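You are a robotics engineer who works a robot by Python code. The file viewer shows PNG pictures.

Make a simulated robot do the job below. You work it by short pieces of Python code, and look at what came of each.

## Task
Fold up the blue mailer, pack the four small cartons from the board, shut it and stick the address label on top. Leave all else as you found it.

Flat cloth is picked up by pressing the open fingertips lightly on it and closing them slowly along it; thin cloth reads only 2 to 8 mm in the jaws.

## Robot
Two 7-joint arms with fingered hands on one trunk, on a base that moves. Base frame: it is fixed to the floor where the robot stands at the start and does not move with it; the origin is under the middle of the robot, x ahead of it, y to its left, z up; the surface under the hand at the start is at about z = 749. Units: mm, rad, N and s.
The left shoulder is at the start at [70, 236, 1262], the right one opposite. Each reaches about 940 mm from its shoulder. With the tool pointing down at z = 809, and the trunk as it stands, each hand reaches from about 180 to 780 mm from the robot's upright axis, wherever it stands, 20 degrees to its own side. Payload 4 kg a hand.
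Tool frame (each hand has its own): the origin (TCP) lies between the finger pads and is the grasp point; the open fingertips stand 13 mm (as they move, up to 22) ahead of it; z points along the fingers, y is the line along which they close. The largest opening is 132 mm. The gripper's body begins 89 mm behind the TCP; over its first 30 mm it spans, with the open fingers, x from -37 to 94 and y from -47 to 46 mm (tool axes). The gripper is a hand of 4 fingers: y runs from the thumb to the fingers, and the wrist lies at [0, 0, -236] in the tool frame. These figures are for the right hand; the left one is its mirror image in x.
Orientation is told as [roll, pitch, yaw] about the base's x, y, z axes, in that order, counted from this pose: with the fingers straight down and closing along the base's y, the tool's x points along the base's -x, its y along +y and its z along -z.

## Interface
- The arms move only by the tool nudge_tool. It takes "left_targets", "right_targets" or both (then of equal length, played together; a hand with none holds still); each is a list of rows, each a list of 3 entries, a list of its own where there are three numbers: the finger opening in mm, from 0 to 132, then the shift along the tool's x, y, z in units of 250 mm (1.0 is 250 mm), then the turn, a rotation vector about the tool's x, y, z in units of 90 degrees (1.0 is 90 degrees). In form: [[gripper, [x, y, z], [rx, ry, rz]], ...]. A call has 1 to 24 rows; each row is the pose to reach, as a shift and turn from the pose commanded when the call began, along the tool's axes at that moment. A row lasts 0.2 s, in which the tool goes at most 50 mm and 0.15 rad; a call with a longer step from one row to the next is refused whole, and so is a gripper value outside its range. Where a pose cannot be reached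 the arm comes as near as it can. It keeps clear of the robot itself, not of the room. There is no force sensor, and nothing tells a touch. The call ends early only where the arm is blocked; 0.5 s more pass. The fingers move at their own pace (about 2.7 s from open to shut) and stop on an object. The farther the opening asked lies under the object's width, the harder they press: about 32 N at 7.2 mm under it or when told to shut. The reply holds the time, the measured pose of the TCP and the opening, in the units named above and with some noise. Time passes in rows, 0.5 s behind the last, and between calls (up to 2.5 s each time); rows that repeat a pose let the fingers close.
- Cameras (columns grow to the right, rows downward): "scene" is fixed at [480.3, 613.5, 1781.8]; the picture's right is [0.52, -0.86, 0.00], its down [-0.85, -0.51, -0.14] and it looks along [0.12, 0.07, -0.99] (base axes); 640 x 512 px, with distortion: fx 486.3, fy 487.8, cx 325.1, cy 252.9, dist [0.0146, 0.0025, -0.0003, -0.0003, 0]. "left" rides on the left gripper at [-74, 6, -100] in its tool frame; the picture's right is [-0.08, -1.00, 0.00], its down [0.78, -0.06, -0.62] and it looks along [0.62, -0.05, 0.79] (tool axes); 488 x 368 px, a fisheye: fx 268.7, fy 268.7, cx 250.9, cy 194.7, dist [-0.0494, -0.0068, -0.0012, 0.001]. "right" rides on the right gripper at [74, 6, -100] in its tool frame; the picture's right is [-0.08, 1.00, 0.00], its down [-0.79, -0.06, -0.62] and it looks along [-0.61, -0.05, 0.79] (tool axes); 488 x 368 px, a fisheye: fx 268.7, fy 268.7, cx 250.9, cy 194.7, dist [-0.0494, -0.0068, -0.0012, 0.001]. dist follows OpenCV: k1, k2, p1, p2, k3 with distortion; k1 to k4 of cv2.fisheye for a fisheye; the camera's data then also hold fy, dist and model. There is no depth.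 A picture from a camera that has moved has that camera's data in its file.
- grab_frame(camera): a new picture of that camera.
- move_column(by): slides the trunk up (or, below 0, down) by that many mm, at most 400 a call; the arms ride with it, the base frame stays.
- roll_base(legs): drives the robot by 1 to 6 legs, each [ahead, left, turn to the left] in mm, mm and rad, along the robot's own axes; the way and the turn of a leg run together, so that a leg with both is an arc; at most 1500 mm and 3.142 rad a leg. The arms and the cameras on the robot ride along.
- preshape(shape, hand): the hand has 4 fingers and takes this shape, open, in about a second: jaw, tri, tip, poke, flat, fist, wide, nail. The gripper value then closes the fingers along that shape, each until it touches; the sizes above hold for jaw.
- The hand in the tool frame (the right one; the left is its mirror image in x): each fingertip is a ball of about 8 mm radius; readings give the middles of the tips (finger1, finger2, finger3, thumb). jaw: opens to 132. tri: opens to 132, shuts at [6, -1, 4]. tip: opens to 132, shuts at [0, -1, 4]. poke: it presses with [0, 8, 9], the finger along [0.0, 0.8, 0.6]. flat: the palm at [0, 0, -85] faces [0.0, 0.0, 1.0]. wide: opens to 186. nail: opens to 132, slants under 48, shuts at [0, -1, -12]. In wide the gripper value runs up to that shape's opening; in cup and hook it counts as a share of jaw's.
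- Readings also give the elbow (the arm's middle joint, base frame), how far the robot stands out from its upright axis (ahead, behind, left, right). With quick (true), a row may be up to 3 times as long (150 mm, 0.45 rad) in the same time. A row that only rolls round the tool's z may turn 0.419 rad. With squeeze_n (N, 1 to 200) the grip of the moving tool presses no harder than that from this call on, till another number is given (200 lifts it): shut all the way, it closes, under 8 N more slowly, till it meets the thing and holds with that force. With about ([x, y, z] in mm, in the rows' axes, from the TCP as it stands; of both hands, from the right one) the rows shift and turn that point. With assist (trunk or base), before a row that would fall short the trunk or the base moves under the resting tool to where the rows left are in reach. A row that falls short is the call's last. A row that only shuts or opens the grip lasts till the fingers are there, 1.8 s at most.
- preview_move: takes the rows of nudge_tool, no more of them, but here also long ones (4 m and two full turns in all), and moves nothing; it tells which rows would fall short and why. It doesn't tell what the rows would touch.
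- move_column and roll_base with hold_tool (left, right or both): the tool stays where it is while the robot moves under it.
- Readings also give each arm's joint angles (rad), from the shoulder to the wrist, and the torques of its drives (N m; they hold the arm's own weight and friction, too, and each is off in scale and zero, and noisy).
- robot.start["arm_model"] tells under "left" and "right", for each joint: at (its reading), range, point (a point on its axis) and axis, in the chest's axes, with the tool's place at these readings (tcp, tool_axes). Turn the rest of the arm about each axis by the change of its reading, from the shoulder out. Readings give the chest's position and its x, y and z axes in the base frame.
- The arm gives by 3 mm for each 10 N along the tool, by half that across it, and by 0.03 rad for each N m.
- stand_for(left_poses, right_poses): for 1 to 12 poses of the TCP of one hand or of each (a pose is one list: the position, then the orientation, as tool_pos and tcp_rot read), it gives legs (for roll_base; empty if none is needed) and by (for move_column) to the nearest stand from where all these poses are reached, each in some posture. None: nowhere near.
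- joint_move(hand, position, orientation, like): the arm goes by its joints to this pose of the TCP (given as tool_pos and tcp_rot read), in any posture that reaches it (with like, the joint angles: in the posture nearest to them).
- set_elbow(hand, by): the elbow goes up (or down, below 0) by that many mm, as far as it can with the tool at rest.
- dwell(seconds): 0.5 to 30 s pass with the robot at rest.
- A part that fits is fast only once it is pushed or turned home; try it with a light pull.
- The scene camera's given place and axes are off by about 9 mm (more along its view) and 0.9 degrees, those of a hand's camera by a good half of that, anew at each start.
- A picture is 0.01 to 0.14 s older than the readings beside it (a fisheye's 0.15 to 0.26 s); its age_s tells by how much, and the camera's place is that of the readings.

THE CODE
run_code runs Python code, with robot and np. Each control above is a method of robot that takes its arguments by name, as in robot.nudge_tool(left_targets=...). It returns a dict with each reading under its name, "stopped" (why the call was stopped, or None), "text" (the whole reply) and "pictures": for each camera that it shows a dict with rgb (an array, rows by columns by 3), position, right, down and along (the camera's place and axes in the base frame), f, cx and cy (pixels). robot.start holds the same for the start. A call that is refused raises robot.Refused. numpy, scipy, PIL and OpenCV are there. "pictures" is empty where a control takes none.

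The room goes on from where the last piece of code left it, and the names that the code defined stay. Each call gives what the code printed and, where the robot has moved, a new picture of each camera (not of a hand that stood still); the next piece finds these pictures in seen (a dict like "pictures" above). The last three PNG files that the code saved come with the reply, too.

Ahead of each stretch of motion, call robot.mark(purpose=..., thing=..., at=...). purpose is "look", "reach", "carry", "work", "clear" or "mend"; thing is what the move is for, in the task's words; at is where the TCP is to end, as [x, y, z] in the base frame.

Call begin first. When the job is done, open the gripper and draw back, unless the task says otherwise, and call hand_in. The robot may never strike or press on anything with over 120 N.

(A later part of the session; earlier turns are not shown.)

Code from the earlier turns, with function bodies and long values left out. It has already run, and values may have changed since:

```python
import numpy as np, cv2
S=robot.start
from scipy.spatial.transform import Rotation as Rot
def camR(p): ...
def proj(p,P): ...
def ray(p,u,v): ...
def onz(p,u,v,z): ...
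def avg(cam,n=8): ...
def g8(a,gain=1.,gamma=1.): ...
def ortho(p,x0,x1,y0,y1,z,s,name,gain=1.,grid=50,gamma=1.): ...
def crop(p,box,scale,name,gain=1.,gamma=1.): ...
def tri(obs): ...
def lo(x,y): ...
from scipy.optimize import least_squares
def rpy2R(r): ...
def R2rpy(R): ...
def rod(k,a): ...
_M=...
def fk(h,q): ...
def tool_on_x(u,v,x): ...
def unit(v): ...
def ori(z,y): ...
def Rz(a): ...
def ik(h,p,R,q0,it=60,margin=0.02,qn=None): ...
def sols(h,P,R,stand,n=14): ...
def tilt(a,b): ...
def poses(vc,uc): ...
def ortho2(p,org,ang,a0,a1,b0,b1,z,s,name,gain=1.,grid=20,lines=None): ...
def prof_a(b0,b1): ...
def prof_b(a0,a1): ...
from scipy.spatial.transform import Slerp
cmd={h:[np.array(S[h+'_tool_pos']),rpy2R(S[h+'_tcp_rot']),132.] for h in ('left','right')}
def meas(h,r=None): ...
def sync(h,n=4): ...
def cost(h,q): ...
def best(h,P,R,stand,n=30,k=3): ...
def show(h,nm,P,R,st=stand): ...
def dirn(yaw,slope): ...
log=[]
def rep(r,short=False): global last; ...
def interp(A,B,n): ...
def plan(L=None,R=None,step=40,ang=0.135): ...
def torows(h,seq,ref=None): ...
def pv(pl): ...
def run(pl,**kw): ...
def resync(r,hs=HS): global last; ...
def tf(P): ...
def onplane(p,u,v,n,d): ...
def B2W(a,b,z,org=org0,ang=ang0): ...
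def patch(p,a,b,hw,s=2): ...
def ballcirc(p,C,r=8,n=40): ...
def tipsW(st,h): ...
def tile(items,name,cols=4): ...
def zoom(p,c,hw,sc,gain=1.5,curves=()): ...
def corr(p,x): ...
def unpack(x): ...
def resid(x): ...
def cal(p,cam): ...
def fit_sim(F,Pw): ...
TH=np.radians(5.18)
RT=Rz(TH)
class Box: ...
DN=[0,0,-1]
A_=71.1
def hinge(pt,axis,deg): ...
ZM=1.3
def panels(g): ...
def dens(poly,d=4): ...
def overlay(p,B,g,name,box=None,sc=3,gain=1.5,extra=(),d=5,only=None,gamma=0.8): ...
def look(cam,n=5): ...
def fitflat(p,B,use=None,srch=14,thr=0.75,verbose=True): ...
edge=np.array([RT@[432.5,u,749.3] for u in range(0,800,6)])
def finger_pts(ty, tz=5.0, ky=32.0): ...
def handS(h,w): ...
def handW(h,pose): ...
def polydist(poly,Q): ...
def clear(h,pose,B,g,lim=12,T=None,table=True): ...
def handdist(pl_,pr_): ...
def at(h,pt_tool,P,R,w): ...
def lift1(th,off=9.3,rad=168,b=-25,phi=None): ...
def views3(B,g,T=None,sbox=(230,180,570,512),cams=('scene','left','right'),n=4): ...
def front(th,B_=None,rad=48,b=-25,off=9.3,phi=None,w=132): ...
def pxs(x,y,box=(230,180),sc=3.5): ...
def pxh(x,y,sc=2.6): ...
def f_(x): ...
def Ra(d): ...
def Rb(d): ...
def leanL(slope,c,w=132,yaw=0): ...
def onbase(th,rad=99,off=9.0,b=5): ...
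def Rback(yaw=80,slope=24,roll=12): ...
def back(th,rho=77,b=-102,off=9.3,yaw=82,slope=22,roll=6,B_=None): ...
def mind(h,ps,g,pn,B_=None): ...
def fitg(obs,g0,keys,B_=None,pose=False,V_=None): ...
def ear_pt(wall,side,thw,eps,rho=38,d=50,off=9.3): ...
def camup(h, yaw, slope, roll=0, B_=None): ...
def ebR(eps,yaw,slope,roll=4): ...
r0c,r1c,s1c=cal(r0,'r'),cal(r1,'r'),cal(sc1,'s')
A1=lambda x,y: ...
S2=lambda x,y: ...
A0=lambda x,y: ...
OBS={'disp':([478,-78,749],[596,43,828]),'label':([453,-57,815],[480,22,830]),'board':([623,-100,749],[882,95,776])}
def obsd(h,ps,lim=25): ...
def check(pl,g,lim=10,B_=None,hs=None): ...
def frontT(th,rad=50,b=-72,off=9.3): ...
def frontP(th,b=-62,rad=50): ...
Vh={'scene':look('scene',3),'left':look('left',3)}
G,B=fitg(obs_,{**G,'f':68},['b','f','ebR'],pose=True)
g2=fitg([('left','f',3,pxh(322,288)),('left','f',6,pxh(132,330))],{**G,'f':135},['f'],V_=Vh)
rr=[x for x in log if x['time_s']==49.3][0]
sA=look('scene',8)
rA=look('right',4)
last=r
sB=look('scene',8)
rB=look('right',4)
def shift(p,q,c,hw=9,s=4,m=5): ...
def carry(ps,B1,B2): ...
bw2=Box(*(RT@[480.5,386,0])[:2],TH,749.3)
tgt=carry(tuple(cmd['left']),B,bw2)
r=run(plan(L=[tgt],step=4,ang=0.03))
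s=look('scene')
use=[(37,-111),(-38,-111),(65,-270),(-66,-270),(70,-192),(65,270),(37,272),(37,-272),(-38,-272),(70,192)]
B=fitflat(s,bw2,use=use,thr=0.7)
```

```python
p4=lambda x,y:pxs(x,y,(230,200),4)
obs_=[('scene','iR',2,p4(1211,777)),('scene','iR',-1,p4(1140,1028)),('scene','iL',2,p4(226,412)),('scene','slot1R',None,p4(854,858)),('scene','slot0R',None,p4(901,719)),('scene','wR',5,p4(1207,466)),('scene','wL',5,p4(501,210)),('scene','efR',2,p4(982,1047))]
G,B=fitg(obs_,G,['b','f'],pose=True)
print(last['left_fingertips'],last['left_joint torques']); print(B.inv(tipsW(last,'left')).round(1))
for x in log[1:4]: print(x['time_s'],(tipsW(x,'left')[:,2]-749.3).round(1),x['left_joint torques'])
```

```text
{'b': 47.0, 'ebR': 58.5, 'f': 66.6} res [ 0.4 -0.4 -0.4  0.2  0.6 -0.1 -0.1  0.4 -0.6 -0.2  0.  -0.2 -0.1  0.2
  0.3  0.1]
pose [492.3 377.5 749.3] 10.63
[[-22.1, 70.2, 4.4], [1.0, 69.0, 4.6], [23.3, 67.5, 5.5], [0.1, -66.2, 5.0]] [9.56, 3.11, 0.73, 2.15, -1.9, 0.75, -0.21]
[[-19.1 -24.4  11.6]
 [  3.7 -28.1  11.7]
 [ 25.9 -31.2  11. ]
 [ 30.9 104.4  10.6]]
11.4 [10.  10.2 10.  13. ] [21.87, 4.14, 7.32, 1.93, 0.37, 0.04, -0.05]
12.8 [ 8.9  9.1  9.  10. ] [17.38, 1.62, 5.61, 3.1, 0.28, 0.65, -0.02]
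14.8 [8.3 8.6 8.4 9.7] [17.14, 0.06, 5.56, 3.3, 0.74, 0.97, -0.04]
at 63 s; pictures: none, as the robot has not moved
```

```python
d=RT@[-24,5,0]
tgt=(cmd['left'][0]+d,cmd['left'][1],cmd['left'][2])
Bn=Box(*(B.o+d)[:2],B.ang,749.3); print(clear('right',(*meas('right'),132),Bn,G,lim=30))
robot.mark(purpose='mend',thing='blue mailer',at=tgt[0].round().tolist())
r=run(plan(L=[tgt],step=6))
s=look('scene'); V={'scene':s}
B=fitflat(s,Bn,use=use,thr=0.7); overlay(s,B,G,'a.png',box=(230,200,570,500),sc=4,extra=[edge])
```

```text
f3tip/f:10 f3/f:14 f2tip/f:23 f2/f:28
t 65.0 stopped None
  >> left joints allow a turn about the tool's z of: [4.189, -2.269]
  left pos [440.5 466.9 764.4] err [ 4.8 -0.6  5.1] rot err [-0.004 -0.011 -0.002] w 120.8 elbow [ 310.  720. 1151.] q [ 0.78  0.68 -1.43  1.76 -1.25 -0.66  0.79]
  right pos [304.6 323.  714.9] err [0.9 0.9 1. ] rot err [ 0.    -0.003  0.001] w 131.6 elbow [  81.  -93. 1041.] q [-0.37  0.42 -1.09  1.44  0.4   0.31  0.11]
fit 8 pts; table frame [468.3 383.  749.3] ang 9.92 med res 0.34
at 65 s; pictures: scene, left, a.png
```

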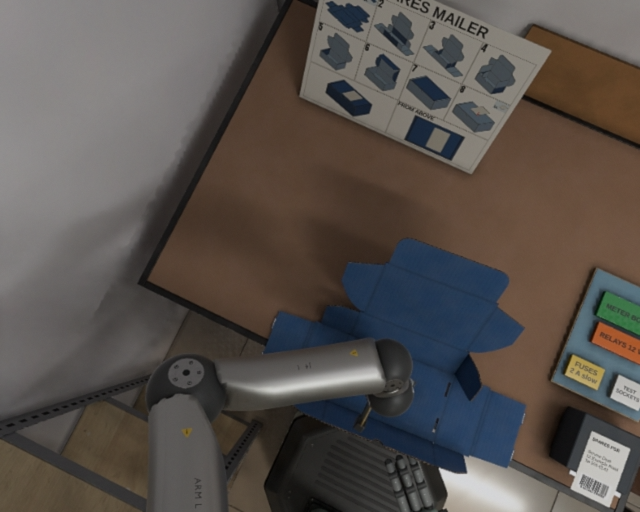

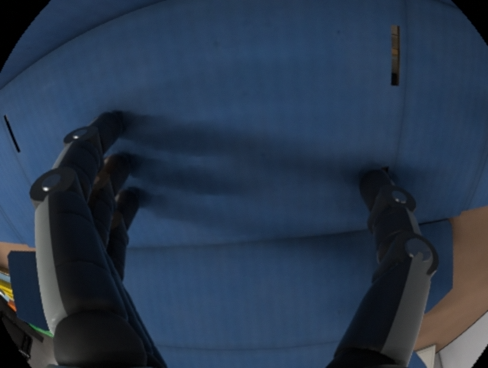

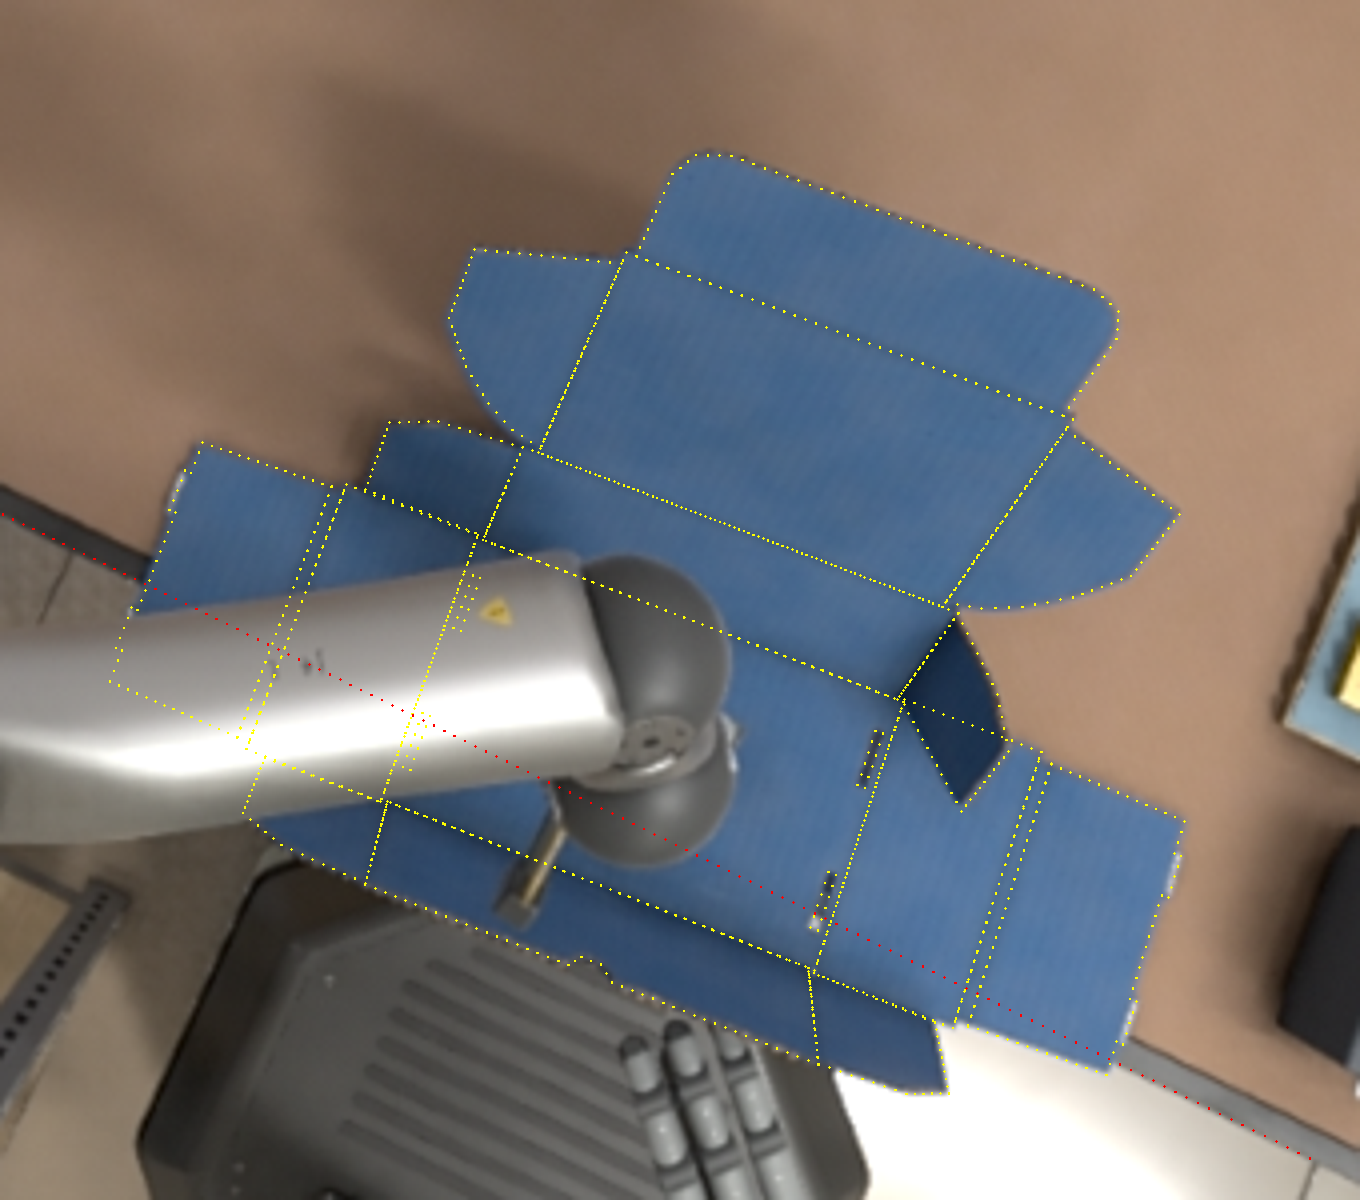

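```python
def palmdn(h,yaw,slope,roll=0,B_=None):
    B_=B_ or B; R=ori(dirn(yaw,slope),[0,0,1])@Rz(np.radians(roll))
    if h=='left': R=np.diag([1,-1,1.])@R@np.diag([-1,1,1.])
    return B_.R@R
def settle(h,ps,nrm,g,pn,gap=0.,B_=None):
    B_=B_ or B; p=ps[0].copy(); n=B_.R@unit(nrm); p=p+n*30
    for i in range(12):
        d=mind(h,(p,ps[1],ps[2]),g,pn,B_)-gap
        if abs(d)<0.15: break
        p=p-n*d
    return (p,ps[1],ps[2])
def earF(h,wall,eps,yaw,slope,w,rho=42,d=42,gap=0,x=0):
    side='R' if h=='right' else 'L'; th=G[wall]; nm='e'+wall+side
    c=ear_pt(wall,side,th,eps,rho,d); nrm=c-ear_pt(wall,side,th,eps,rho,d,off=0)
    return settle(h,at(h,[x,w/2+8,5],B.p(c),palmdn(h,yaw,slope),w),nrm,{**G,nm:eps},[nm],gap)
print(B.inv(tipsW(last,'right')).round())
seq=[(0,40,24,110,12),(0,40,24,85,0),(20,42,24,65,0),(40,48,26,45,0),(60,58,28,25,0),(80,72,30,12,0),(100,85,32,12,0),(118,95,34,12,0)]
path=[earF('right','f',e,y,s_,w,gap=gp,rho=np.interp(e,[0,90],[48,40]),d=np.interp(e,[0,60],[32,40])) for e,y,s_,w,gp in seq]
Lm=(*meas('left'),120)
for s_,ps in zip(seq,path): print(s_,B.inv(ps[0]+ps[1]@[0,ps[2]/2+8,5]).round(),clear('right',ps,B,{**G,'efR':s_[0]},lim=14),obsd('right',ps),handdist(Lm,ps))
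pv(plan(R=path,step=20))
```

```text
[[-134.  -40.   33.]
 [-120.  -57.   34.]
 [-104.  -75.   32.]
 [-161.  -93. -107.]]
(0, 40, 24, 110, 12) [-122. -147.   32.] f3tip/efR:12  ('f1', 'f1tip', 145)
(0, 40, 24, 85, 0) [-111. -147.   36.] f3tip/efR:0 f3/efR:4 f2tip/efR:14  ('f1', 'f1tip', 137)
(20, 42, 24, 65, 0) [ -93. -153.   42.] f3tip/efR:0 f3/efR:4 f2tip/efR:7 f2/efR:12  ('f1', 'f1tip', 132)
(40, 48, 26, 45, 0) [ -75. -151.   48.] f3tip/efR:-0 f2tip/efR:2 f1tip/efR:4 f3/efR:5 f2/efR:7 f1/efR:9 f1tip/f:11  ('f1', 'f1tip', 123)
(60, 58, 28, 25, 0) [ -61. -144.   52.] f1tip/efR:-0 f2tip/efR:2 f3tip/efR:3 thtip/oR:4 f1/efR:5 f2/efR:6 th/oR:7  ('f1', 'f1tip', 115)
(80, 72, 30, 12, 0) [ -53. -134.   54.] f1tip/efR:0 f2tip/efR:4 f1/efR:5 f3tip/efR:7 f2/efR:9 f1tip/f:12 f3/efR:12  ('f1', 'f2tip', 107)
(100, 85, 32, 12, 0) [ -48. -123.   55.] f1tip/efR:0 f1/efR:5 f2tip/efR:6 f2/efR:11 f3tip/efR:11 f1tip/f:12  ('f2', 'f3tip', 92)
(118, 95, 34, 12, 0) [ -47. -111.   55.] f1tip/efR:0 f1/efR:6 f2tip/efR:8 f1tip/f:13 f2/efR:14  ('f2', 'f3tip', 77)
19 rows; every row is in reach
right fingertips at the last pose, as now bent (base frame): [[374.0, 334.0, 855.0], [396.0, 340.0, 855.0], [418.0, 346.0, 854.0], [418.0, 257.0, 732.0]]
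at 65 s; pictures: scene
```

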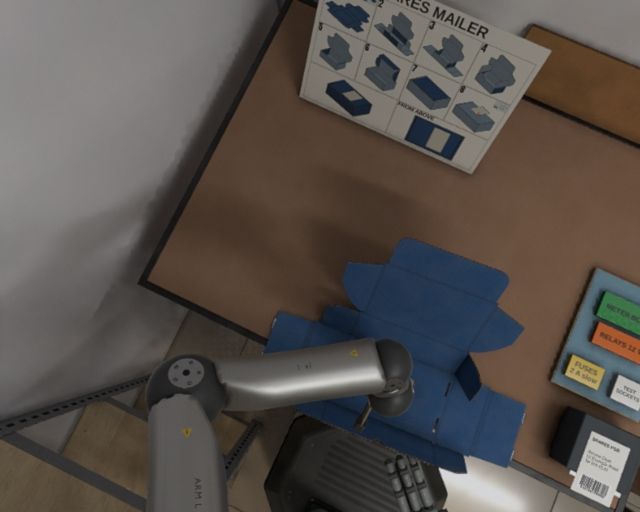

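```python
seq=[(0,40,22,12,14),(0,40,22,12,0),(20,40,23,12,0),(40,40,24,12,0),(60,41,25,12,0),(80,43,26,12,0),(100,46,28,12,0),(118,50,30,12,0)]
path=[earF('right','f',e,y,s_,w,gap=gp,rho=np.interp(e,[0,90],[50,40]),d=np.interp(e,[0,40],[40,50]),x=23) for e,y,s_,w,gp in seq]
for s_,ps in zip(seq,path): print(s_,B.inv(ps[0]+ps[1]@[23,ps[2]/2+8,5]).round(),clear('right',ps,B,{**G,'efR':s_[0]},lim=12),obsd('right',ps),handdist(Lm,ps))
pl0=plan(R=[path[0]],step=11); check(pl0,G,lim=12); print(len(pl0['right']))
```

```text
(0, 40, 22, 12, 14) [-136. -155.   28.]   ('f1tip', 'f1tip', 162)
(0, 40, 22, 12, 0) [-120. -155.   34.] f3tip/efR:0 f3/efR:5 f2tip/efR:9 f2/efR:12  ('f1', 'f1tip', 153)
(20, 40, 23, 12, 0) [ -90. -163.   45.] f2tip/efR:0 f2/efR:4 f1tip/efR:7 f1/efR:11 f3tip/efR:11 thtip/oR:11  ('f1', 'f1tip', 145)
(40, 40, 24, 12, 0) [ -66. -159.   53.] f1tip/efR:-0 f2tip/efR:2 f1/efR:4 f2/efR:7  ('f1', 'f1tip', 134)
(60, 41, 25, 12, 0) [ -53. -148.   56.] f1tip/efR:0 f1/efR:4 f2tip/efR:8  ('f1', 'f1tip', 120)
(80, 43, 26, 12, 0) [ -44. -133.   58.] f1tip/efR:0 f1/efR:4  ('f1', 'f1tip', 103)
(100, 46, 28, 12, 0) [ -40. -115.   58.] f1tip/efR:-0 f1/efR:3  ('f1', 'f1tip', 85)
(118, 50, 30, 12, 0) [ -42. -100.   57.] f1tip/efR:0 f1/efR:3  ('f1', 'f1tip', 71)
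0 R: f3tip/f:10 
1 R: f3tip/f:10 
2 R: f3tip/f:10 
3 R: f3tip/efR:11 f3tip/f:11 
4 R: f3tip/efR:11 
5 R: f3tip/efR:11 
6 R: f3tip/efR:11 
7 R: f3tip/efR:12 
8 R: f3tip/efR:12 
11
at 65 s; pictures: none, as the robot has not moved
```

```python
robot.mark(purpose='work',thing='blue mailer (right front ear)',at=path[-1][0].round().tolist())
pl=plan(R=path,step=[9]+[20]*7); r=run(pl); print(r['right_fingertips'],B.inv(tipsW(r,'right')).round(1))
Vh={'scene':look('scene',4),'right':look('right',4)}
r=robot.dwell(seconds=8); last=r
W12=[-23,14,5]
Rq=palmdn('right',45,14)
ret=[path[5],at('right',[23,14,5],B.p(-75,-170,55),palmdn('right',43,22),12),at('right',W12,B.p(-100,-192,15),palmdn('right',45,16),12),at('right',W12,B.p(-92,-184,-18),Rq,12),at('right',W12,B.p(-66,-180,-16),Rq,12)]
pl=plan(R=ret,step=[20,25,30,25,15]); check(pl,{**G,'efR':60},lim=8)
robot.mark(purpose='reach',thing='blue mailer (right side wall)',at=ret[-1][0].round().tolist())
r=run(pl)
V=views3(B,{**G,'efR':60},cams=('scene','right'))
overlay(Vh['right'],B,{**G,'efR':118},'c.png',sc=2.6,only=('f','efR','oR','base'))
```

```text
t 70.4 stopped None
  >> right joints allow a turn about the tool's z of: [3.316, -3.665]
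  left pos [440.2 464.8 763.9] err [ 4.5 -2.7  4.6] rot err [-0.009 -0.008 -0.001] w 118.9 elbow [ 311.  715. 1150.] q [ 0.78  0.68 -1.43  1.76 -1.25 -0.66  0.79]
  right pos [422.3 298.8 798. ] err [1.  1.8 1. ] rot err [ 0.002 -0.004 -0.001] w 11.9 elbow [ 169. -170. 1070.] q [-0.13  0.7  -1.    1.87  0.04 -0.18  0.29]
[[23.1, 14.5, 4.5], [-0.2, 14.1, 5.8], [-23.6, 14.2, 5.2], [0.6, -15.2, 3.2]] [[ -41.4  -98.    59. ]
 [ -23.  -112.3   58.1]
 [  -5.4 -127.7   58.5]
 [ -34.4 -124.7   33.9]]
0 R: f2/efR:-9 f1/efR:-7 thtip/efR:-7 th/efR:-1 
1 R: f1/efR:-9 f2tip/efR:-5 f2/efR:-4 f1tip/efR:-1 
2 R: f1tip/efR:6 
10 R: f3/oR:2 f3/sR:4 f3/iR:5 f3tip/table:7 
t 81.2 stopped None
  >> right joints allow a turn about the tool's z of: [3.665, -3.84]
  left pos [440.  464.9 763.8] err [ 4.3 -2.6  4.5] rot err [-0.007 -0.006  0.005] w 119.3 elbow [ 312.  714. 1148.] q [ 0.78  0.68 -1.43  1.75 -1.25 -0.65  0.79]
  right pos [372.7 241.7 721. ] err [-1.5  0.2  0.1] rot err [ 0.003 -0.002 -0.001] w 11.9 elbow [ 127. -143. 1054.] q [-0.26  0.59 -1.02  1.4   0.27  0.52  0.27]
at 81 s; pictures: scene, right, a.png, b.png, c.png
```

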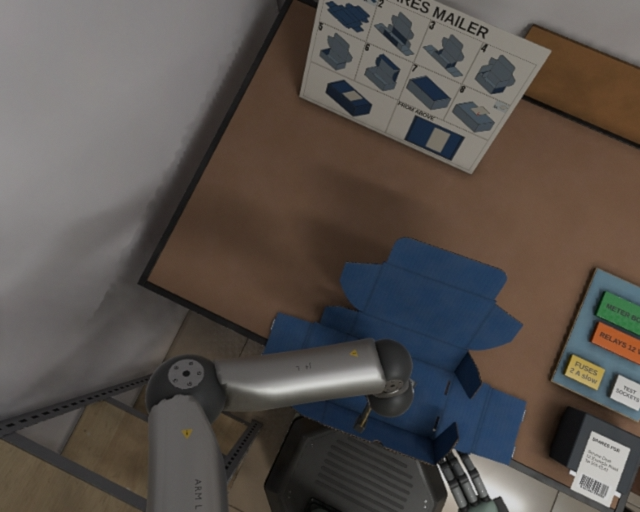

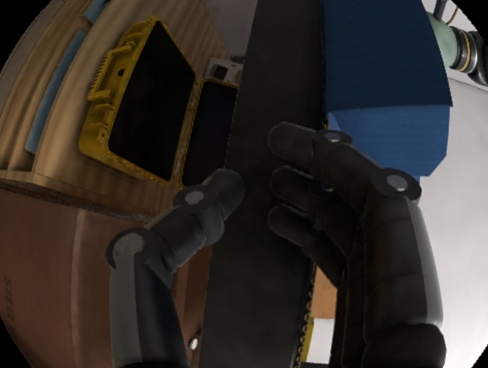

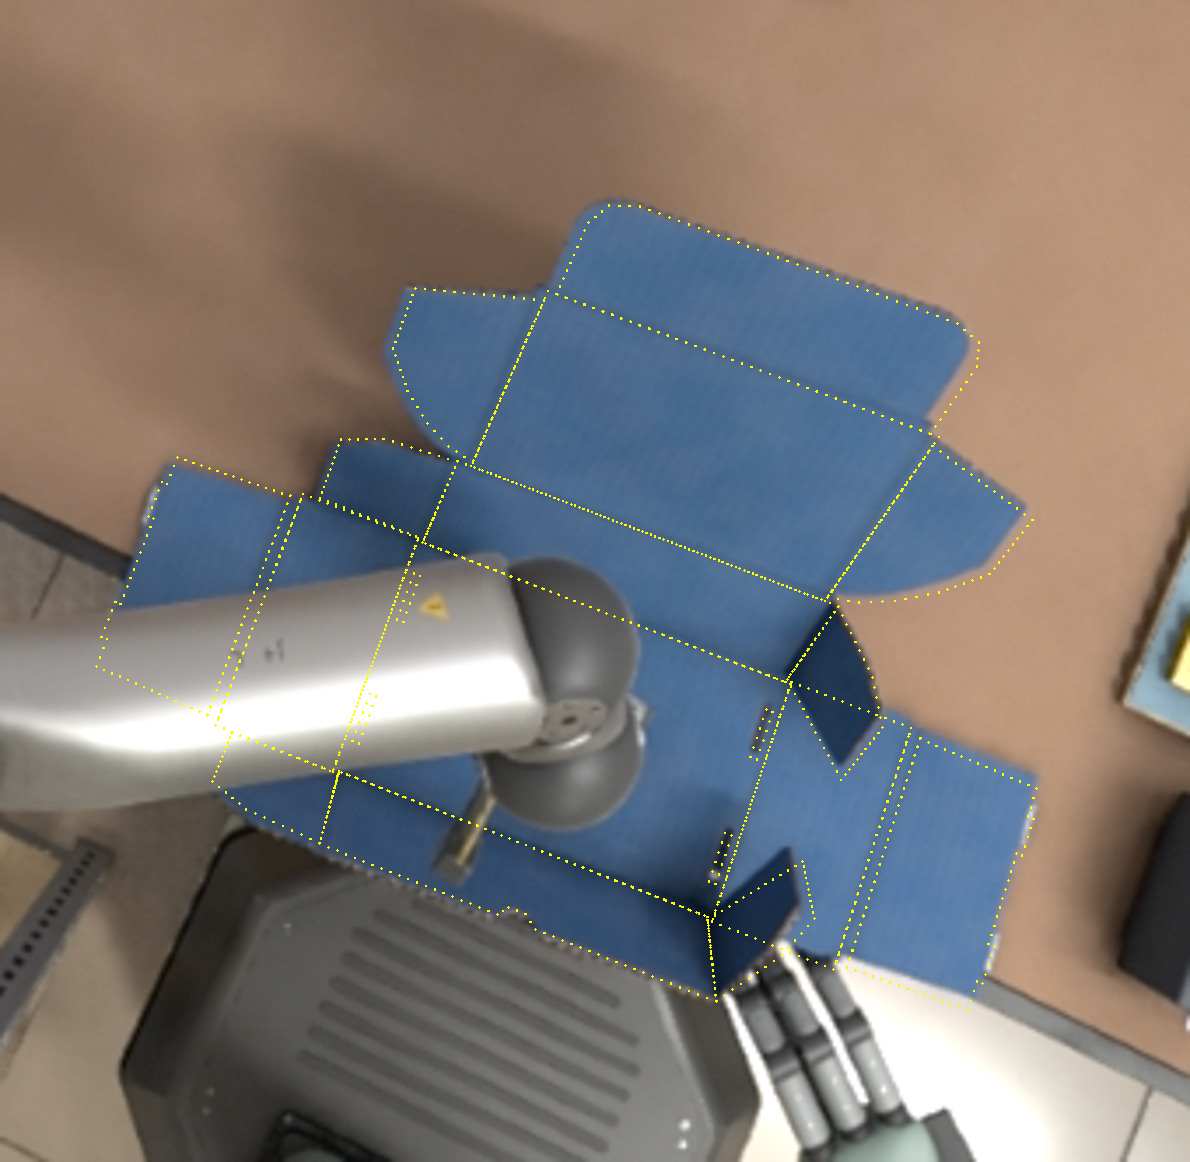

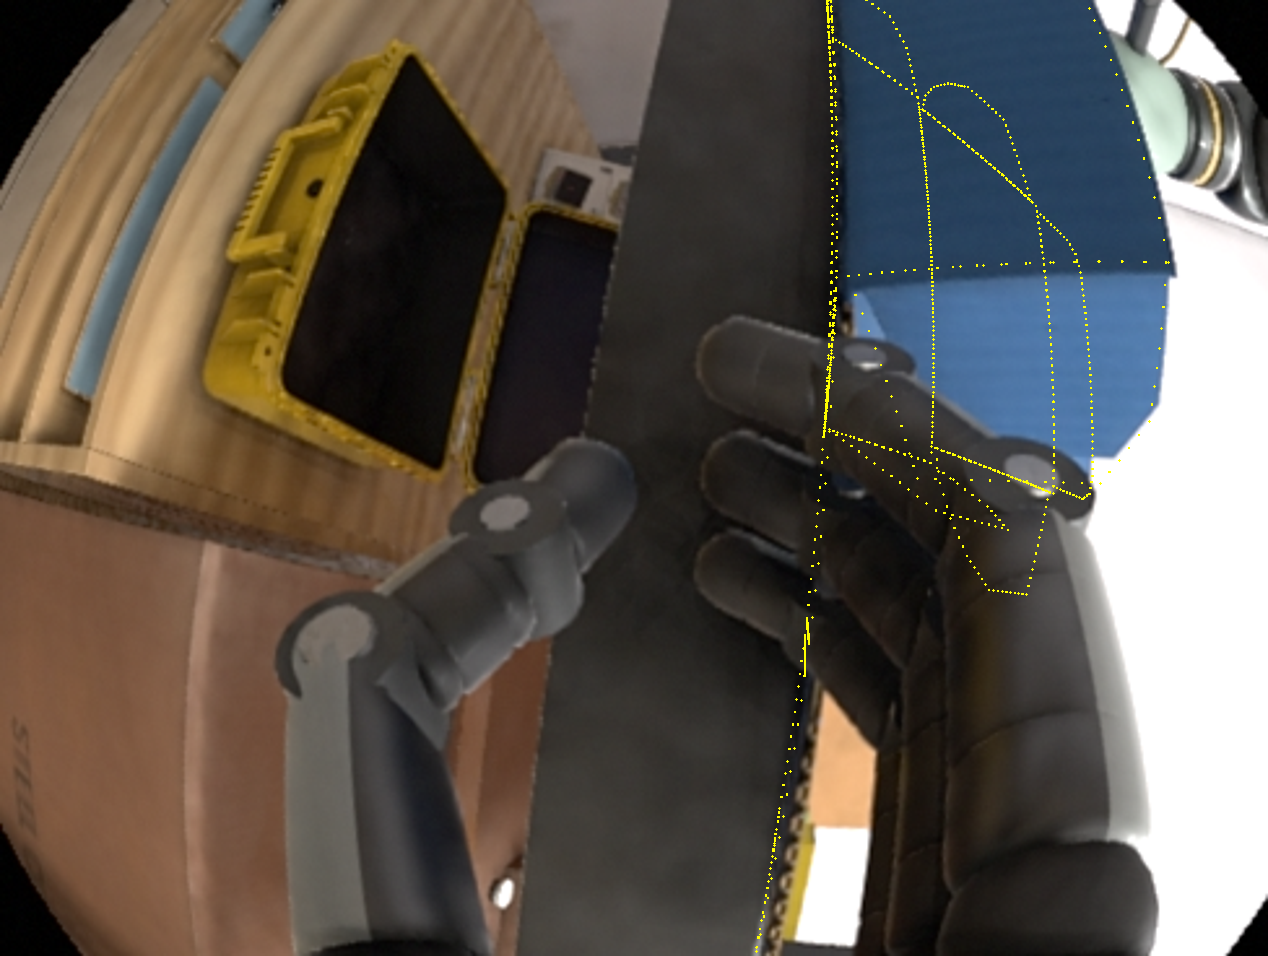

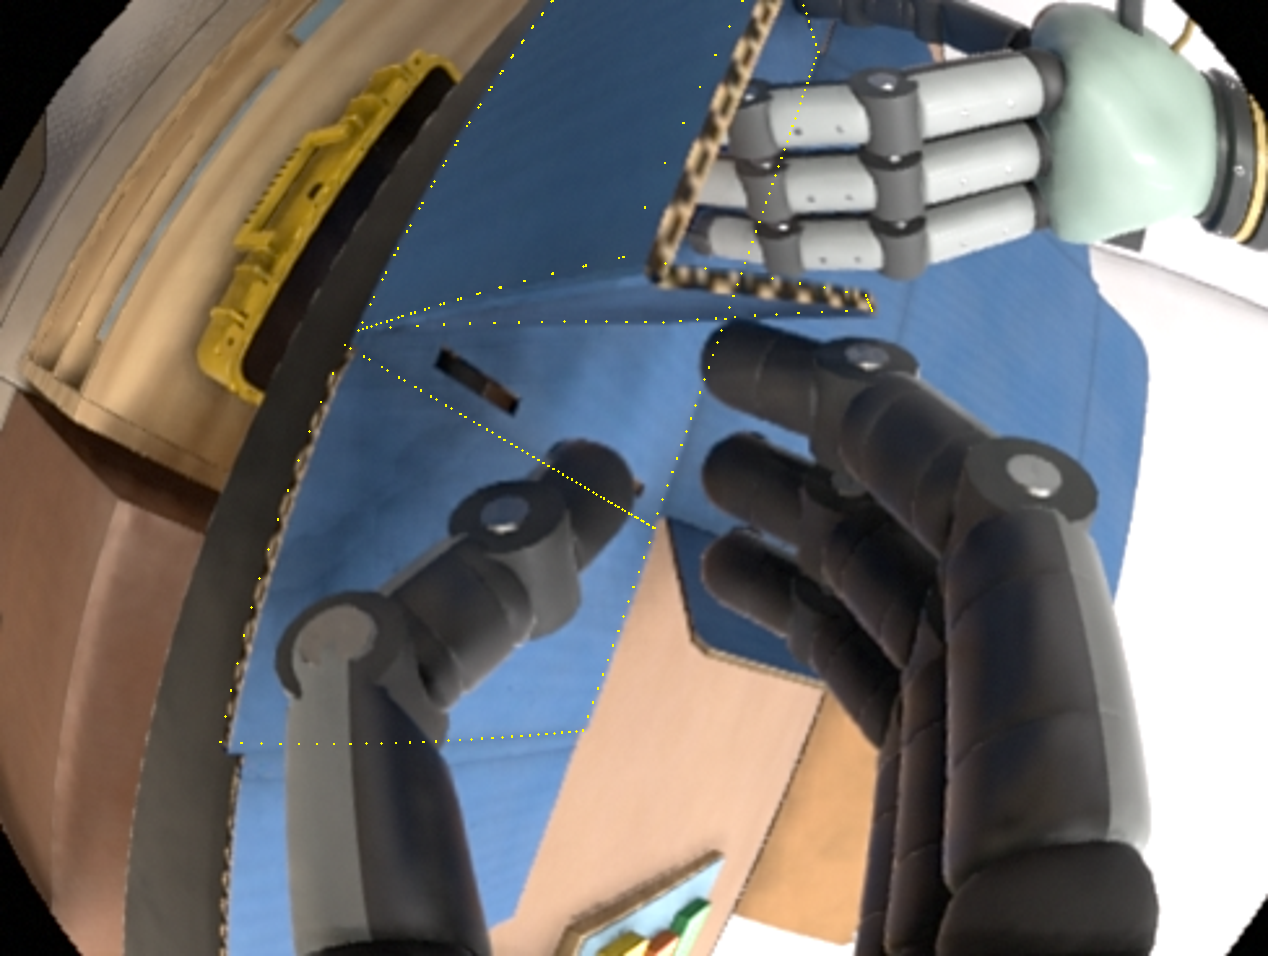

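```python
obs_=[('scene','iR',2,pxs(1039,775)),('scene','iR',-1,pxs(973,1000)),('scene','iL',2,pxs(169,462)),('scene','slot1R',None,pxs(723,854)),('scene','wR',5,pxs(1028,507)),('scene','wL',5,pxs(406,289)),('scene','efR',1,pxs(790,847)),('scene','ebR',1,pxs(842,767)),('right','efR',3,pxh(1160,405)),('right','f',7,pxh(1174,272))]
G,B=fitg(obs_,{**G,'efR':66},['b','f','efR','ebR'],pose=True)
g2=fitg([('right','f',7,pxh(657,272)),('right','efR',3,pxh(870,300))],{**G,'efR':115},['f','efR'],V_=Vh)
def toolx(p,st,h,u,v,x):
    P,Rr=meas(h,st); o=Rr.T@(p['position']-P); d=Rr.T@ray(p,u,v); return (o+d*(x-o[0])/d[0]).round(1)
p=V['right']
print('f dip',toolx(p,last,'right',*pxh(865,355),32),'pip',toolx(p,last,'right',*pxh(1032,475),33),'tip',toolx(p,last,'right',*pxh(738,358),23))
print('t dip',toolx(p,last,'right',*pxh(505,513),10),'pip',toolx(p,last,'right',*pxh(335,635),11),'tip',toolx(p,last,'right',*pxh(590,485),0))
print('open f',toolx(r0c,S,'right',1272/3-.5,440/3-.5,32),toolx(r0c,S,'right',1335/3-.5,585/3-.5,33),'t',toolx(r0c,S,'right',307/3-.5,612/3-.5,10),toolx(r0c,S,'right',298/3-.5,765/3-.5,11))
print(finger_pts(14).round(),finger_pts(74).round())
print(B.inv(tipsW(last,'left')).round(1),last['left_fingertips'],last['left_joint torques'])
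```

```text
{'b': 45.8, 'ebR': 59.6, 'f': 61.5, 'efR': 70.5} res [ 0.   0.7  1.   0.4  1.   2.   0.7  0.6 -0.3 -0.6  0.3  0.3  0.8  0.6
  0.2  1.8 -1.3 -0.5 -2.5 -0.6]
pose [467.9 381.6 749.3] 11.41
{'b': 45.8, 'ebR': 59.6, 'f': 67.3, 'efR': 122.2} res [-11.2  17.3  -3.3   0.2]
f dip [ 32.   32.2 -10. ] pip [ 33.   43.9 -42.3] tip [23.  15.4  8.8]
t dip [ 10.  -23.6 -13.8] pip [ 11.  -44.4 -40.4] tip [  0.  -12.6   6.1]
open f [ 32.   69.4 -18.4] [ 33.   57.8 -50. ] t [ 10.  -70.5 -15. ] [ 11.  -57.  -46.3]
[[ 32. -89.]
 [ 41. -46.]
 [ 18. -24.]
 [ 14.   5.]] [[ 32. -89.]
 [ 59. -54.]
 [ 67. -24.]
 [ 74.   5.]]
[[-21.3 -22.4   9.8]
 [  1.  -26.7  10. ]
 [ 23.6 -29.9   9.4]
 [ 32.2 106.1   9.7]] [[-23.1, 69.4, 5.0], [-0.4, 68.6, 5.0], [22.3, 66.6, 5.7], [0.3, -67.8, 4.3]] [8.87, 3.29, 1.68, 2.75, -1.27, 0.83, -0.17]
at 81 s; pictures: none, as the robot has not moved
```

```python
FY=[8,14,44,74,80.5,88,101]
FT=dict(tz=[5,5,5,5,1.5,-3.5,-13],dy=[25,30,53,69,73.5,78.5,86],dz=[-13,-14,-18,-20,-22,-25.5,-31],py=[41,43,55,58,59.5,61,64],pz=[-44,-45,-49,-51,-52,-53.5,-56])
def finger_pts(ty,tz=5.,ky=32.):
    I=lambda k:float(np.interp(ty,FY,FT[k]))
    P=np.array([[ky,-89.],[I('py'),I('pz')],[I('dy'),I('dz')],[ty,I('tz')+tz-5]])
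    if tz!=5: P[2,0]-=np.interp(ty,[8,44,74],[6,3,0])
    return P
def ftip(w,x=0): return [x,w/2+8,float(np.interp(w/2+8,FY,FT['tz']))]
def ttip(w): return [0,-w/2-10,float(np.interp(w/2+10,FY,FT['tz']))-1]
def capt(th,yaw,slope,roll,w,rho,b,gap=0):
    t=np.radians(th); nrm=np.array([np.sin(t),0,-np.cos(t)])
    c=np.array([A_,b,ZM])+rho*np.array([np.cos(t),0,np.sin(t)])+10*nrm
    return settle('right',at('right',ftip(w),B.p(c),camup('right',yaw,slope,roll),w),nrm,{**G,'b':th},['b','ebR'],gap)
def tipsB(h,ps): 
    n,C,r_=handW(h,ps); return {a:B.inv(c).round().tolist() for a,c in zip(n,C) if 'tip' in a}
seq=[(46,104,20,-38,150,52,-108,3),(55,105,20,-32,155,46,-106,0),(65,106,20,-24,165,42,-105,0),(75,107,20,-15,175,39,-106,0),(84,107,20,-8,186,38,-108,0),(90,106,20,-3,186,37,-110,0),(90,100,20,-2,186,37,-111,0),(90,95,20,-2,186,37,-112,0),(90,92,20,-2,186,37,-113,0)]
Lm=(*meas('left'),120)
cp=[capt(*s_) for s_ in seq]
for s_,ps in zip(seq,cp): print(s_[:2],tipsB('right',ps),'\n    ',clear('right',ps,B,{**G,'b':s_[0]},lim=12),obsd('right',ps),handdist(Lm,ps))
print('L vs lid',clear('left',Lm,B,{**G,'b':92,'f':92},lim=20,table=False))
def reach(h,ps):
    C=np.array(last['chest axes']).T; c=np.array(last['chest position'])
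    q,e=ik(h,C.T@(ps[0]-c),C.T@ps[1],last[h+'_joint angles'],it=150); j5=ps[0]-315*ps[1][:,2]; sh=c+C@_M[h]['P'][1]
    return round(float(np.linalg.norm(j5-sh))),round(float(e),4),q.round(2)
for ps in cp: print(reach('right',ps))
```

```text
(46, 104) {'f1tip': [137.0, -99.0, 39.0], 'f2tip': [124.0, -108.0, 22.0], 'f3tip': [112.0, -117.0, 5.0], 'thtip': [-12.0, -108.0, 120.0]} 
     f1/wR:-7 f3tip/table:-3 f3/table:-0 f1/b:3 f1/ebR:3 f1/l:5 f2/b:9  ('f2', 'thtip', 90)
(55, 105) {'f1tip': [125.0, -96.0, 45.0], 'f2tip': [115.0, -106.0, 27.0], 'f3tip': [105.0, -116.0, 8.0], 'thtip': [-34.0, -116.0, 114.0]} 
     f1/wR:-5 f1/b:0 f1/ebR:0 f3tip/table:0 f3/table:3 f1/l:3 f2/ebR:6  ('f1', 'thtip', 99)
(65, 106) {'f1tip': [116.0, -96.0, 50.0], 'f2tip': [109.0, -105.0, 30.0], 'f3tip': [102.0, -114.0, 10.0], 'thtip': [-58.0, -129.0, 101.0]} 
     f1/wR:-2 f1/b:0 f1/ebR:0 f3tip/table:2 f3/table:5 f1/l:5 f2/b:7 wrist/disp:20 ('f3', 'f2tip', 96)
(75, 107) {'f1tip': [105.0, -97.0, 54.0], 'f2tip': [102.0, -106.0, 33.0], 'f3tip': [99.0, -115.0, 13.0], 'thtip': [-81.0, -146.0, 81.0]} 
     f1/ebR:0 f1/b:0 f1/wR:2 f3tip/table:5 f1/l:6 f2/ebR:6 f2/b:6 wrist/disp:9 ('f3', 'f1tip', 90)
(84, 107) {'f1tip': [97.0, -100.0, 58.0], 'f2tip': [96.0, -108.0, 37.0], 'f3tip': [96.0, -116.0, 15.0], 'thtip': [-99.0, -159.0, 64.0]} 
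     f1/b:0 f1/ebR:0 f1/wR:4 f2/ebR:6 f2/b:6 f1/l:7 f3tip/table:7 wrist/disp:-0 ('f3', 'f1tip', 86)
(90, 106) {'f1tip': [89.0, -102.0, 60.0], 'f2tip': [90.0, -110.0, 38.0], 'f3tip': [91.0, -118.0, 17.0], 'thtip': [-107.0, -164.0, 49.0]} 
     f1/b:0 f1/ebR:0 f2/ebR:5 f2/b:5 f1/wR:6 f1/l:8 f1tip/b:9 wrist/disp:-8 ('f3', 'f1tip', 83)
(90, 100) {'f1tip': [91.0, -103.0, 60.0], 'f2tip': [92.0, -111.0, 38.0], 'f3tip': [92.0, -119.0, 17.0], 'thtip': [-109.0, -145.0, 45.0]} 
     f1/ebR:0 f1/b:0 f2/ebR:5 f2/b:5 f1/wR:6 f1/l:8 f3tip/table:9 wrist/disp:-10 wrist/label:21 ('f3', 'f1tip', 85)
(90, 95) {'f1tip': [93.0, -104.0, 60.0], 'f2tip': [93.0, -112.0, 38.0], 'f3tip': [93.0, -120.0, 17.0], 'thtip': [-111.0, -128.0, 45.0]} 
     f1/ebR:0 f1/b:0 f2/ebR:5 f2/b:5 f1/wR:6 f3tip/table:9 f1/l:9 wrist/disp:-9 wrist/label:11 ('f3', 'f1tip', 87)
(90, 92) {'f1tip': [93.0, -105.0, 60.0], 'f2tip': [93.0, -113.0, 38.0], 'f3tip': [92.0, -121.0, 17.0], 'thtip': [-111.0, -119.0, 45.0]} 
     f1/ebR:0 f1/b:0 th/f:3 th/efR:3 f2/ebR:5 f2/b:5 thtip/efR:5 wrist/disp:-8 wrist/label:7 ('f3', 'f1tip', 88)
L vs lid wrist/t:-5 f1tip/base:-1 f2tip/base:-1 thtip/base:-1 f3tip/base:-0 thtip/oL:4 palm/l:4
(633, 0.0002, array([ 0.72,  0.22, -0.99,  0.61, -1.39,  0.49,  1.86]))
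(625, 0.0004, array([ 0.68,  0.27, -0.99,  0.74, -1.37,  0.48,  1.8 ]))
(622, 0.0001, array([ 0.66,  0.3 , -1.03,  0.8 , -1.34,  0.5 ,  1.68]))
(621, 0.0, array([ 0.64,  0.33, -1.08,  0.83, -1.31,  0.53,  1.52]))
(619, 0.0002, array([ 0.62,  0.36, -1.1 ,  0.88, -1.28,  0.54,  1.42]))
(616, 0.0001, array([ 0.6 ,  0.39, -1.12,  0.91, -1.23,  0.55,  1.35]))
(598, 0.0003, array([ 0.49,  0.44, -1.03,  1.07, -1.11,  0.49,  1.45]))
(583, 0.0001, array([ 0.41,  0.47, -0.97,  1.17, -1.01,  0.43,  1.53]))
(573, 0.0, array([ 0.36,  0.49, -0.94,  1.23, -0.96,  0.4 ,  1.57]))
at 81 s; pictures: none, as the robot has not moved
```

```python
from scipy.optimize import minimize
def dists(h,ps,g,B_=None):
    B_=B_ or B; n,C,r_=handW(h,ps); Q=B_.inv(C); n=np.array(n); D={}
    for pn,poly in panels(g).items():
        if not pn.startswith('slot'): D[pn]=polydist(poly,Q)-r_-1.3
    Ct=C@RT; D['table']=np.hypot(np.maximum(0,432.5-Ct[:,0]),np.maximum(0,Ct[:,2]-749.3))-r_
    D['obs']=np.min([np.linalg.norm(np.maximum(0,np.maximum(np.array(lo)-Ct,Ct-np.array(hi))),axis=1)-r_ for lo,hi in OBS.values()],0)
    return n,D
def capt(th,yaw,slope,roll,w,rho,b,gap=0):
    t=np.radians(th); nrm=np.array([np.sin(t),0,-np.cos(t)])
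    c=np.array([A_,b,ZM])+rho*np.array([np.cos(t),0,np.sin(t)])+10*nrm
    return settle('right',at('right',ftip(w,23),B.p(c),camup('right',yaw,slope,roll),w),nrm,{**G,'b':th},['b','ebR'],gap)
for s_ in [(46,100,32,-30,150,62,-100,2),(46,100,32,-20,150,62,-100,2),(46,104,30,-36,150,60,-101,2),(46,108,30,-36,150,60,-101,2),(60,106,30,-24,160,56,-100,0),(75,108,30,-12,175,54,-100,0),(90,106,30,-3,186,54,-102,0),(90,95,30,-2,186,54,-103,0),(90,90,30,-2,160,54,-94,0)]:
    ps=capt(*s_); print(s_[:4],tipsB('right',ps),'\n    ',clear('right',ps,B,{**G,'b':s_[0]},lim=10),obsd('right',ps,40),reach('right',ps)[:2])
```

```text
(46, 100, 32, -30) {'f1tip': [134.0, -100.0, 26.0], 'f2tip': [125.0, -112.0, 9.0], 'f3tip': [115.0, -125.0, -7.0], 'thtip': [-26.0, -96.0, 82.0]} 
     f3/table:-8 f3tip/table:-8 f1/wR:-1 f2tip/table:1 f1/ebR:2 f1/b:2 f2/table:5  (585, 0.0)
(46, 100, 32, -20) {'f1tip': [133.0, -100.0, 28.0], 'f2tip': [127.0, -113.0, 9.0], 'f3tip': [122.0, -125.0, -9.0], 'thtip': [-33.0, -112.0, 59.0]} 
     f3/table:-9 f3tip/table:-8 f2tip/table:1 f1/wR:2 f1/ebR:2 f1/b:2 th/efR:3 wrist/disp:40 (591, 0.0004)
(46, 104, 30, -36) {'f1tip': [131.0, -101.0, 27.0], 'f2tip': [120.0, -113.0, 11.0], 'f3tip': [109.0, -126.0, -5.0], 'thtip': [-23.0, -100.0, 98.0]} 
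     f3/table:-8 f3tip/table:-8 f1/wR:-0 f1/b:2 f1/ebR:2 f2tip/table:3 f2/table:6  (599, 0.0002)
(46, 108, 30, -36) {'f1tip': [130.0, -101.0, 28.0], 'f2tip': [120.0, -114.0, 12.0], 'f3tip': [110.0, -127.0, -4.0], 'thtip': [-24.0, -111.0, 99.0]} 
     f3/table:-8 f3tip/table:-8 f1/wR:-1 f1/b:2 f1/ebR:2 f2tip/table:4 f2/table:7  (612, 0.0)
(60, 106, 30, -24) {'f1tip': [117.0, -100.0, 40.0], 'f2tip': [111.0, -113.0, 21.0], 'f3tip': [105.0, -125.0, 3.0], 'thtip': [-55.0, -125.0, 85.0]} 
     f3tip/table:-5 th/efR:-3 f3/table:-2 thtip/efR:-0 f1/b:0 f1/ebR:0 f1/wR:1  (592, 0.0)
(75, 108, 30, -12) {'f1tip': [104.0, -100.0, 48.0], 'f2tip': [103.0, -112.0, 29.0], 'f3tip': [102.0, -124.0, 9.0], 'thtip': [-82.0, -153.0, 65.0]} 
     f1/b:0 f1/ebR:0 f3tip/table:1 f3/table:4 f1/wR:4 f1/l:8 f2/ebR:10 wrist/disp:36 (592, 0.0003)
(90, 106, 30, -3) {'f1tip': [90.0, -102.0, 55.0], 'f2tip': [92.0, -113.0, 35.0], 'f3tip': [94.0, -125.0, 16.0], 'thtip': [-105.0, -165.0, 45.0]} 
     f1/b:0 f1/ebR:0 f1/wR:5 f3tip/table:8 f2/b:8 f2/ebR:8 f1/l:9 wrist/disp:26 (579, 0.0)
(90, 95, 30, -2) {'f1tip': [94.0, -103.0, 55.0], 'f2tip': [95.0, -115.0, 35.0], 'f3tip': [95.0, -126.0, 15.0], 'thtip': [-109.0, -130.0, 42.0]} 
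     f1/ebR:0 f1/b:0 f1/wR:4 f3tip/table:7 f2/ebR:8 f2/b:8 f1/l:9 wrist/disp:26 (546, 0.0002)
(90, 90, 30, -2) {'f1tip': [95.0, -94.0, 55.0], 'f2tip': [95.0, -105.0, 35.0], 'f3tip': [94.0, -117.0, 15.0], 'thtip': [-83.0, -105.0, 42.0]} 
     th/efR:-10 f1/wR:-1 thtip/f:-1 f1/b:0 f1/ebR:0 th/f:2 thtip/efR:3 wrist/disp:34 (536, 0.0001)
at 81 s; pictures: none, as the robot has not moved
```

```python
def optcap(th,w,x0,wt=(.02,.05,.02,.03,.3)):
    g={**G,'b':th}
    def f(x):
        ps=capt(th,x[0],x[1],x[2],w,x[3],x[4]); n,D=dists('right',ps,g); tm=np.char.startswith(n,'th')
        pen=[max(0,5-D['table'].min()),max(0,3-D['wR'].min()),max(0,20-D['obs'].min())*.5,max(0,12-min(D['efR'][tm].min(),D['f'][tm].min(),D['ebR'][tm].min())),max(0,3-D['l'].min()),max(0,reachd('right',ps)-612)*.3]
        return np.r_[pen,(x-x0)*np.array(wt)*4]
    so=least_squares(f,np.array(x0,float),diff_step=None,x_scale=5,max_nfev=25,jac='3-point',method='trf') if False else minimize(lambda x:(f(x)**2).sum(),x0,method='Powell',options=dict(xtol=.3,ftol=.02,maxfev=260))
    return so.x
def reachd(h,ps):
    C=np.array(last['chest axes']).T; return float(np.linalg.norm(ps[0]-315*ps[1][:,2]-np.array(last['chest position'])-C@_M[h]['P'][1]))
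XC=[]
for th,w,x0 in [(46,88,(98,21,-34,66,-101)),(56,100,(100,23,-30,62,-100)),(66,125,(104,26,-22,60,-100)),(76,155,(108,28,-13,57,-101)),(84,178,(108,29,-7,55,-102))]:
    x=optcap(th,w,np.array(x0,float)); XC.append((th,w,x)); ps=capt(th,x[0],x[1],x[2],w,x[3],x[4])
    print(th,w,x.round(1),tipsB('right',ps),'\n    ',clear('right',ps,B,{**G,'b':th},lim=12),obsd('right',ps,40),reach('right',ps)[:2])
```

```text
46 88 [  94.9   21.2  -47.5   68.6 -101. ] {'f1tip': [128.0, -101.0, 42.0], 'f2tip': [112.0, -108.0, 27.0], 'f3tip': [95.0, -115.0, 13.0], 'thtip': [38.0, -87.0, 101.0]} 
     f3tip/b:0 f3tip/ebR:0 f2/b:2 f3/b:2 f3/ebR:2 f2/ebR:2 f2tip/b:2 wrist/disp:27 (612, 0.0)
56 100 [  98.4   22.5  -38.2   62.3 -100. ] {'f1tip': [116.0, -100.0, 46.0], 'f2tip': [103.0, -109.0, 30.0], 'f3tip': [90.0, -118.0, 13.0], 'thtip': [7.0, -96.0, 97.0]} 
     f3tip/b:0 f3tip/ebR:0 f2/b:1 f2/ebR:1 f2tip/b:1 f1/b:1 f1/ebR:1 wrist/disp:31 (606, 0.0001)
66 125 [ 103.9   22.7  -29.7   58.3 -100.1] {'f1tip': [106.0, -100.0, 50.0], 'f2tip': [97.0, -110.0, 31.0], 'f3tip': [87.0, -121.0, 13.0], 'thtip': [-30.0, -115.0, 97.0]} 
     f1/ebR:0 f1/b:0 f2/ebR:1 f2/b:1 f2tip/b:2 f3tip/b:2 f3tip/ebR:2 wrist/disp:31 (610, 0.0001)
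76 155 [ 108.3   27.7  -11.9   56.6 -101. ] {'f1tip': [98.0, -101.0, 53.0], 'f2tip': [97.0, -112.0, 33.0], 'f3tip': [96.0, -124.0, 13.0], 'thtip': [-68.0, -152.0, 66.0]} 
     f1/b:0 f1/ebR:0 f1/wR:3 f1tip/b:5 f3tip/table:5 f1/l:7 f2/ebR:7 wrist/disp:31 (603, 0.0)
84 178 [ 108.   29.   -7.   55. -102.] {'f1tip': [94.0, -102.0, 54.0], 'f2tip': [95.0, -113.0, 34.0], 'f3tip': [96.0, -125.0, 14.0], 'thtip': [-93.0, -165.0, 56.0]} 
     f1/ebR:0 f1/b:0 f1/wR:5 f3tip/table:6 f2/ebR:8 f2/b:8 f1tip/b:8 wrist/disp:28 (590, 0.0001)
at 81 s; pictures: none, as the robot has not moved
```

```python
seq=[(46,96,21,-45,88,68,-101,2),(56,99,22.5,-37,100,62,-100,0),(66,103,24.5,-27,125,58.5,-100,0),(76,107,27.5,-14,155,56.5,-101,0),(84,108,29,-7,178,55,-102,0),(90,106,30,-3,186,54,-102,0)]
cp=[capt(*s_) for s_ in seq]
pre=(cp[0][0]-cp[0][1][:,2]*62+B.R@[6,0,2],cp[0][1],88)
sl=Slerp([0,1],Rot.from_matrix([cmd['right'][1],pre[1]]))
Rp=[at('right',W12,B.p(-98,-195,-14),Rq,12),(B.p(-115,-215,40),sl(0.08).as_matrix(),12),(B.p(-85,-235,125),sl(0.3).as_matrix(),12)]
RLv=B.ori(DN,[0,-1,0])
Lp=[(meas('left')[0]+[0,0,9],cmd['left'][1],124),(B.p(-2,22,24),RLv,132),(B.p(-2,22,6.5),RLv,132)]
pl=plan(L=Lp,R=Rp,step=[22,32,25]); check(pl,G,lim=8); pv(pl)
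robot.mark(purpose='reach',thing='blue mailer (front and back wall)',at=cp[0][0].round().tolist())
r=run(pl)
r=robot.preshape(shape='wide',hand='right'); cmd['right'][2]=186; rep(r); print(r['right_fingertips'],r['left_fingertips'])
rw=look('right'); stw=r; crop(rw,(0,0,488,368),2.6,'a.png',gain=1.5)
```

```text
0 L: f1tip/base:1 f2tip/base:1 f3tip/base:1 thtip/base:2  | R: f3/oR:8 
1 L: f1tip/base:8 f2tip/base:8 f3tip/base:8 
5 L: f1tip/base:4 f2tip/base:4 f3tip/base:4 thtip/base:6 
6 L: f1tip/base:-0 f2tip/base:-0 f3tip/base:-0 thtip/base:2 
7 L: f1tip/base:-5 f2tip/base:-5 f3tip/base:-5 thtip/base:-3 
8 L: f1tip/base:-9 f2tip/base:-9 f3tip/base:-9 thtip/base:-7 
9 rows; every row is in reach
left fingertips at the last pose, as now bent (base frame): [[417.0, 372.0, 749.0], [440.0, 376.0, 749.0], [462.0, 383.0, 749.0], [413.0, 511.0, 750.0]]
right fingertips at the last pose, as now bent (base frame): [[393.0, 196.0, 894.0], [407.0, 183.0, 882.0], [419.0, 168.0, 869.0], [386.0, 177.0, 863.0]]
t 83.6 stopped None
  >> left joints allow a turn about the tool's z of: [4.538, -2.094]
  >> right joints allow a turn about the tool's z of: [1.92, -4.014]
  left pos [427.9 440.4 762.5] err [ 2.7 -3.1  6.7] rot err [-0.008 -0.003 -0.006] w 132.1 elbow [ 325.  699. 1148.] q [ 0.82  0.63 -1.52  1.77 -1.24 -0.66  1.1 ]
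  right pos [395.2 177.7 876. ] err [0.5 2.6 1.7] rot err [-0.001  0.003 -0.001] w 11.8 elbow [ 173. -272. 1191.] q [-0.31  1.15 -0.81  2.15 -0.    0.01  1.08]
t 84.5 stopped None
  left pos [427.9 440.6 762.4] err [ 2.7 -2.9  6.6] rot err [-0.004  0.    -0.003] w 132.1 elbow [ 325.  704. 1150.] q [ 0.82  0.63 -1.52  1.77 -1.25 -0.65  1.11]
  right pos [395.5 177.7 875.8] err [0.8 2.6 1.5] rot err [-0.001 -0.     0.002] w 146.2 elbow [ 173. -272. 1191.] q [-0.31  1.15 -0.82  2.15  0.    0.01  1.08]
[[22.4, 98.3, -9.7], [-0.5, 98.3, -9.7], [-23.0, 98.3, -9.0], [0.1, -95.3, -11.5]] [[-22.9, 74.2, 5.3], [-0.6, 73.9, 5.7], [23.5, 74.0, 5.1], [0.0, -77.5, 3.2]]
at 85 s; pictures: scene, right, left, a.png
```

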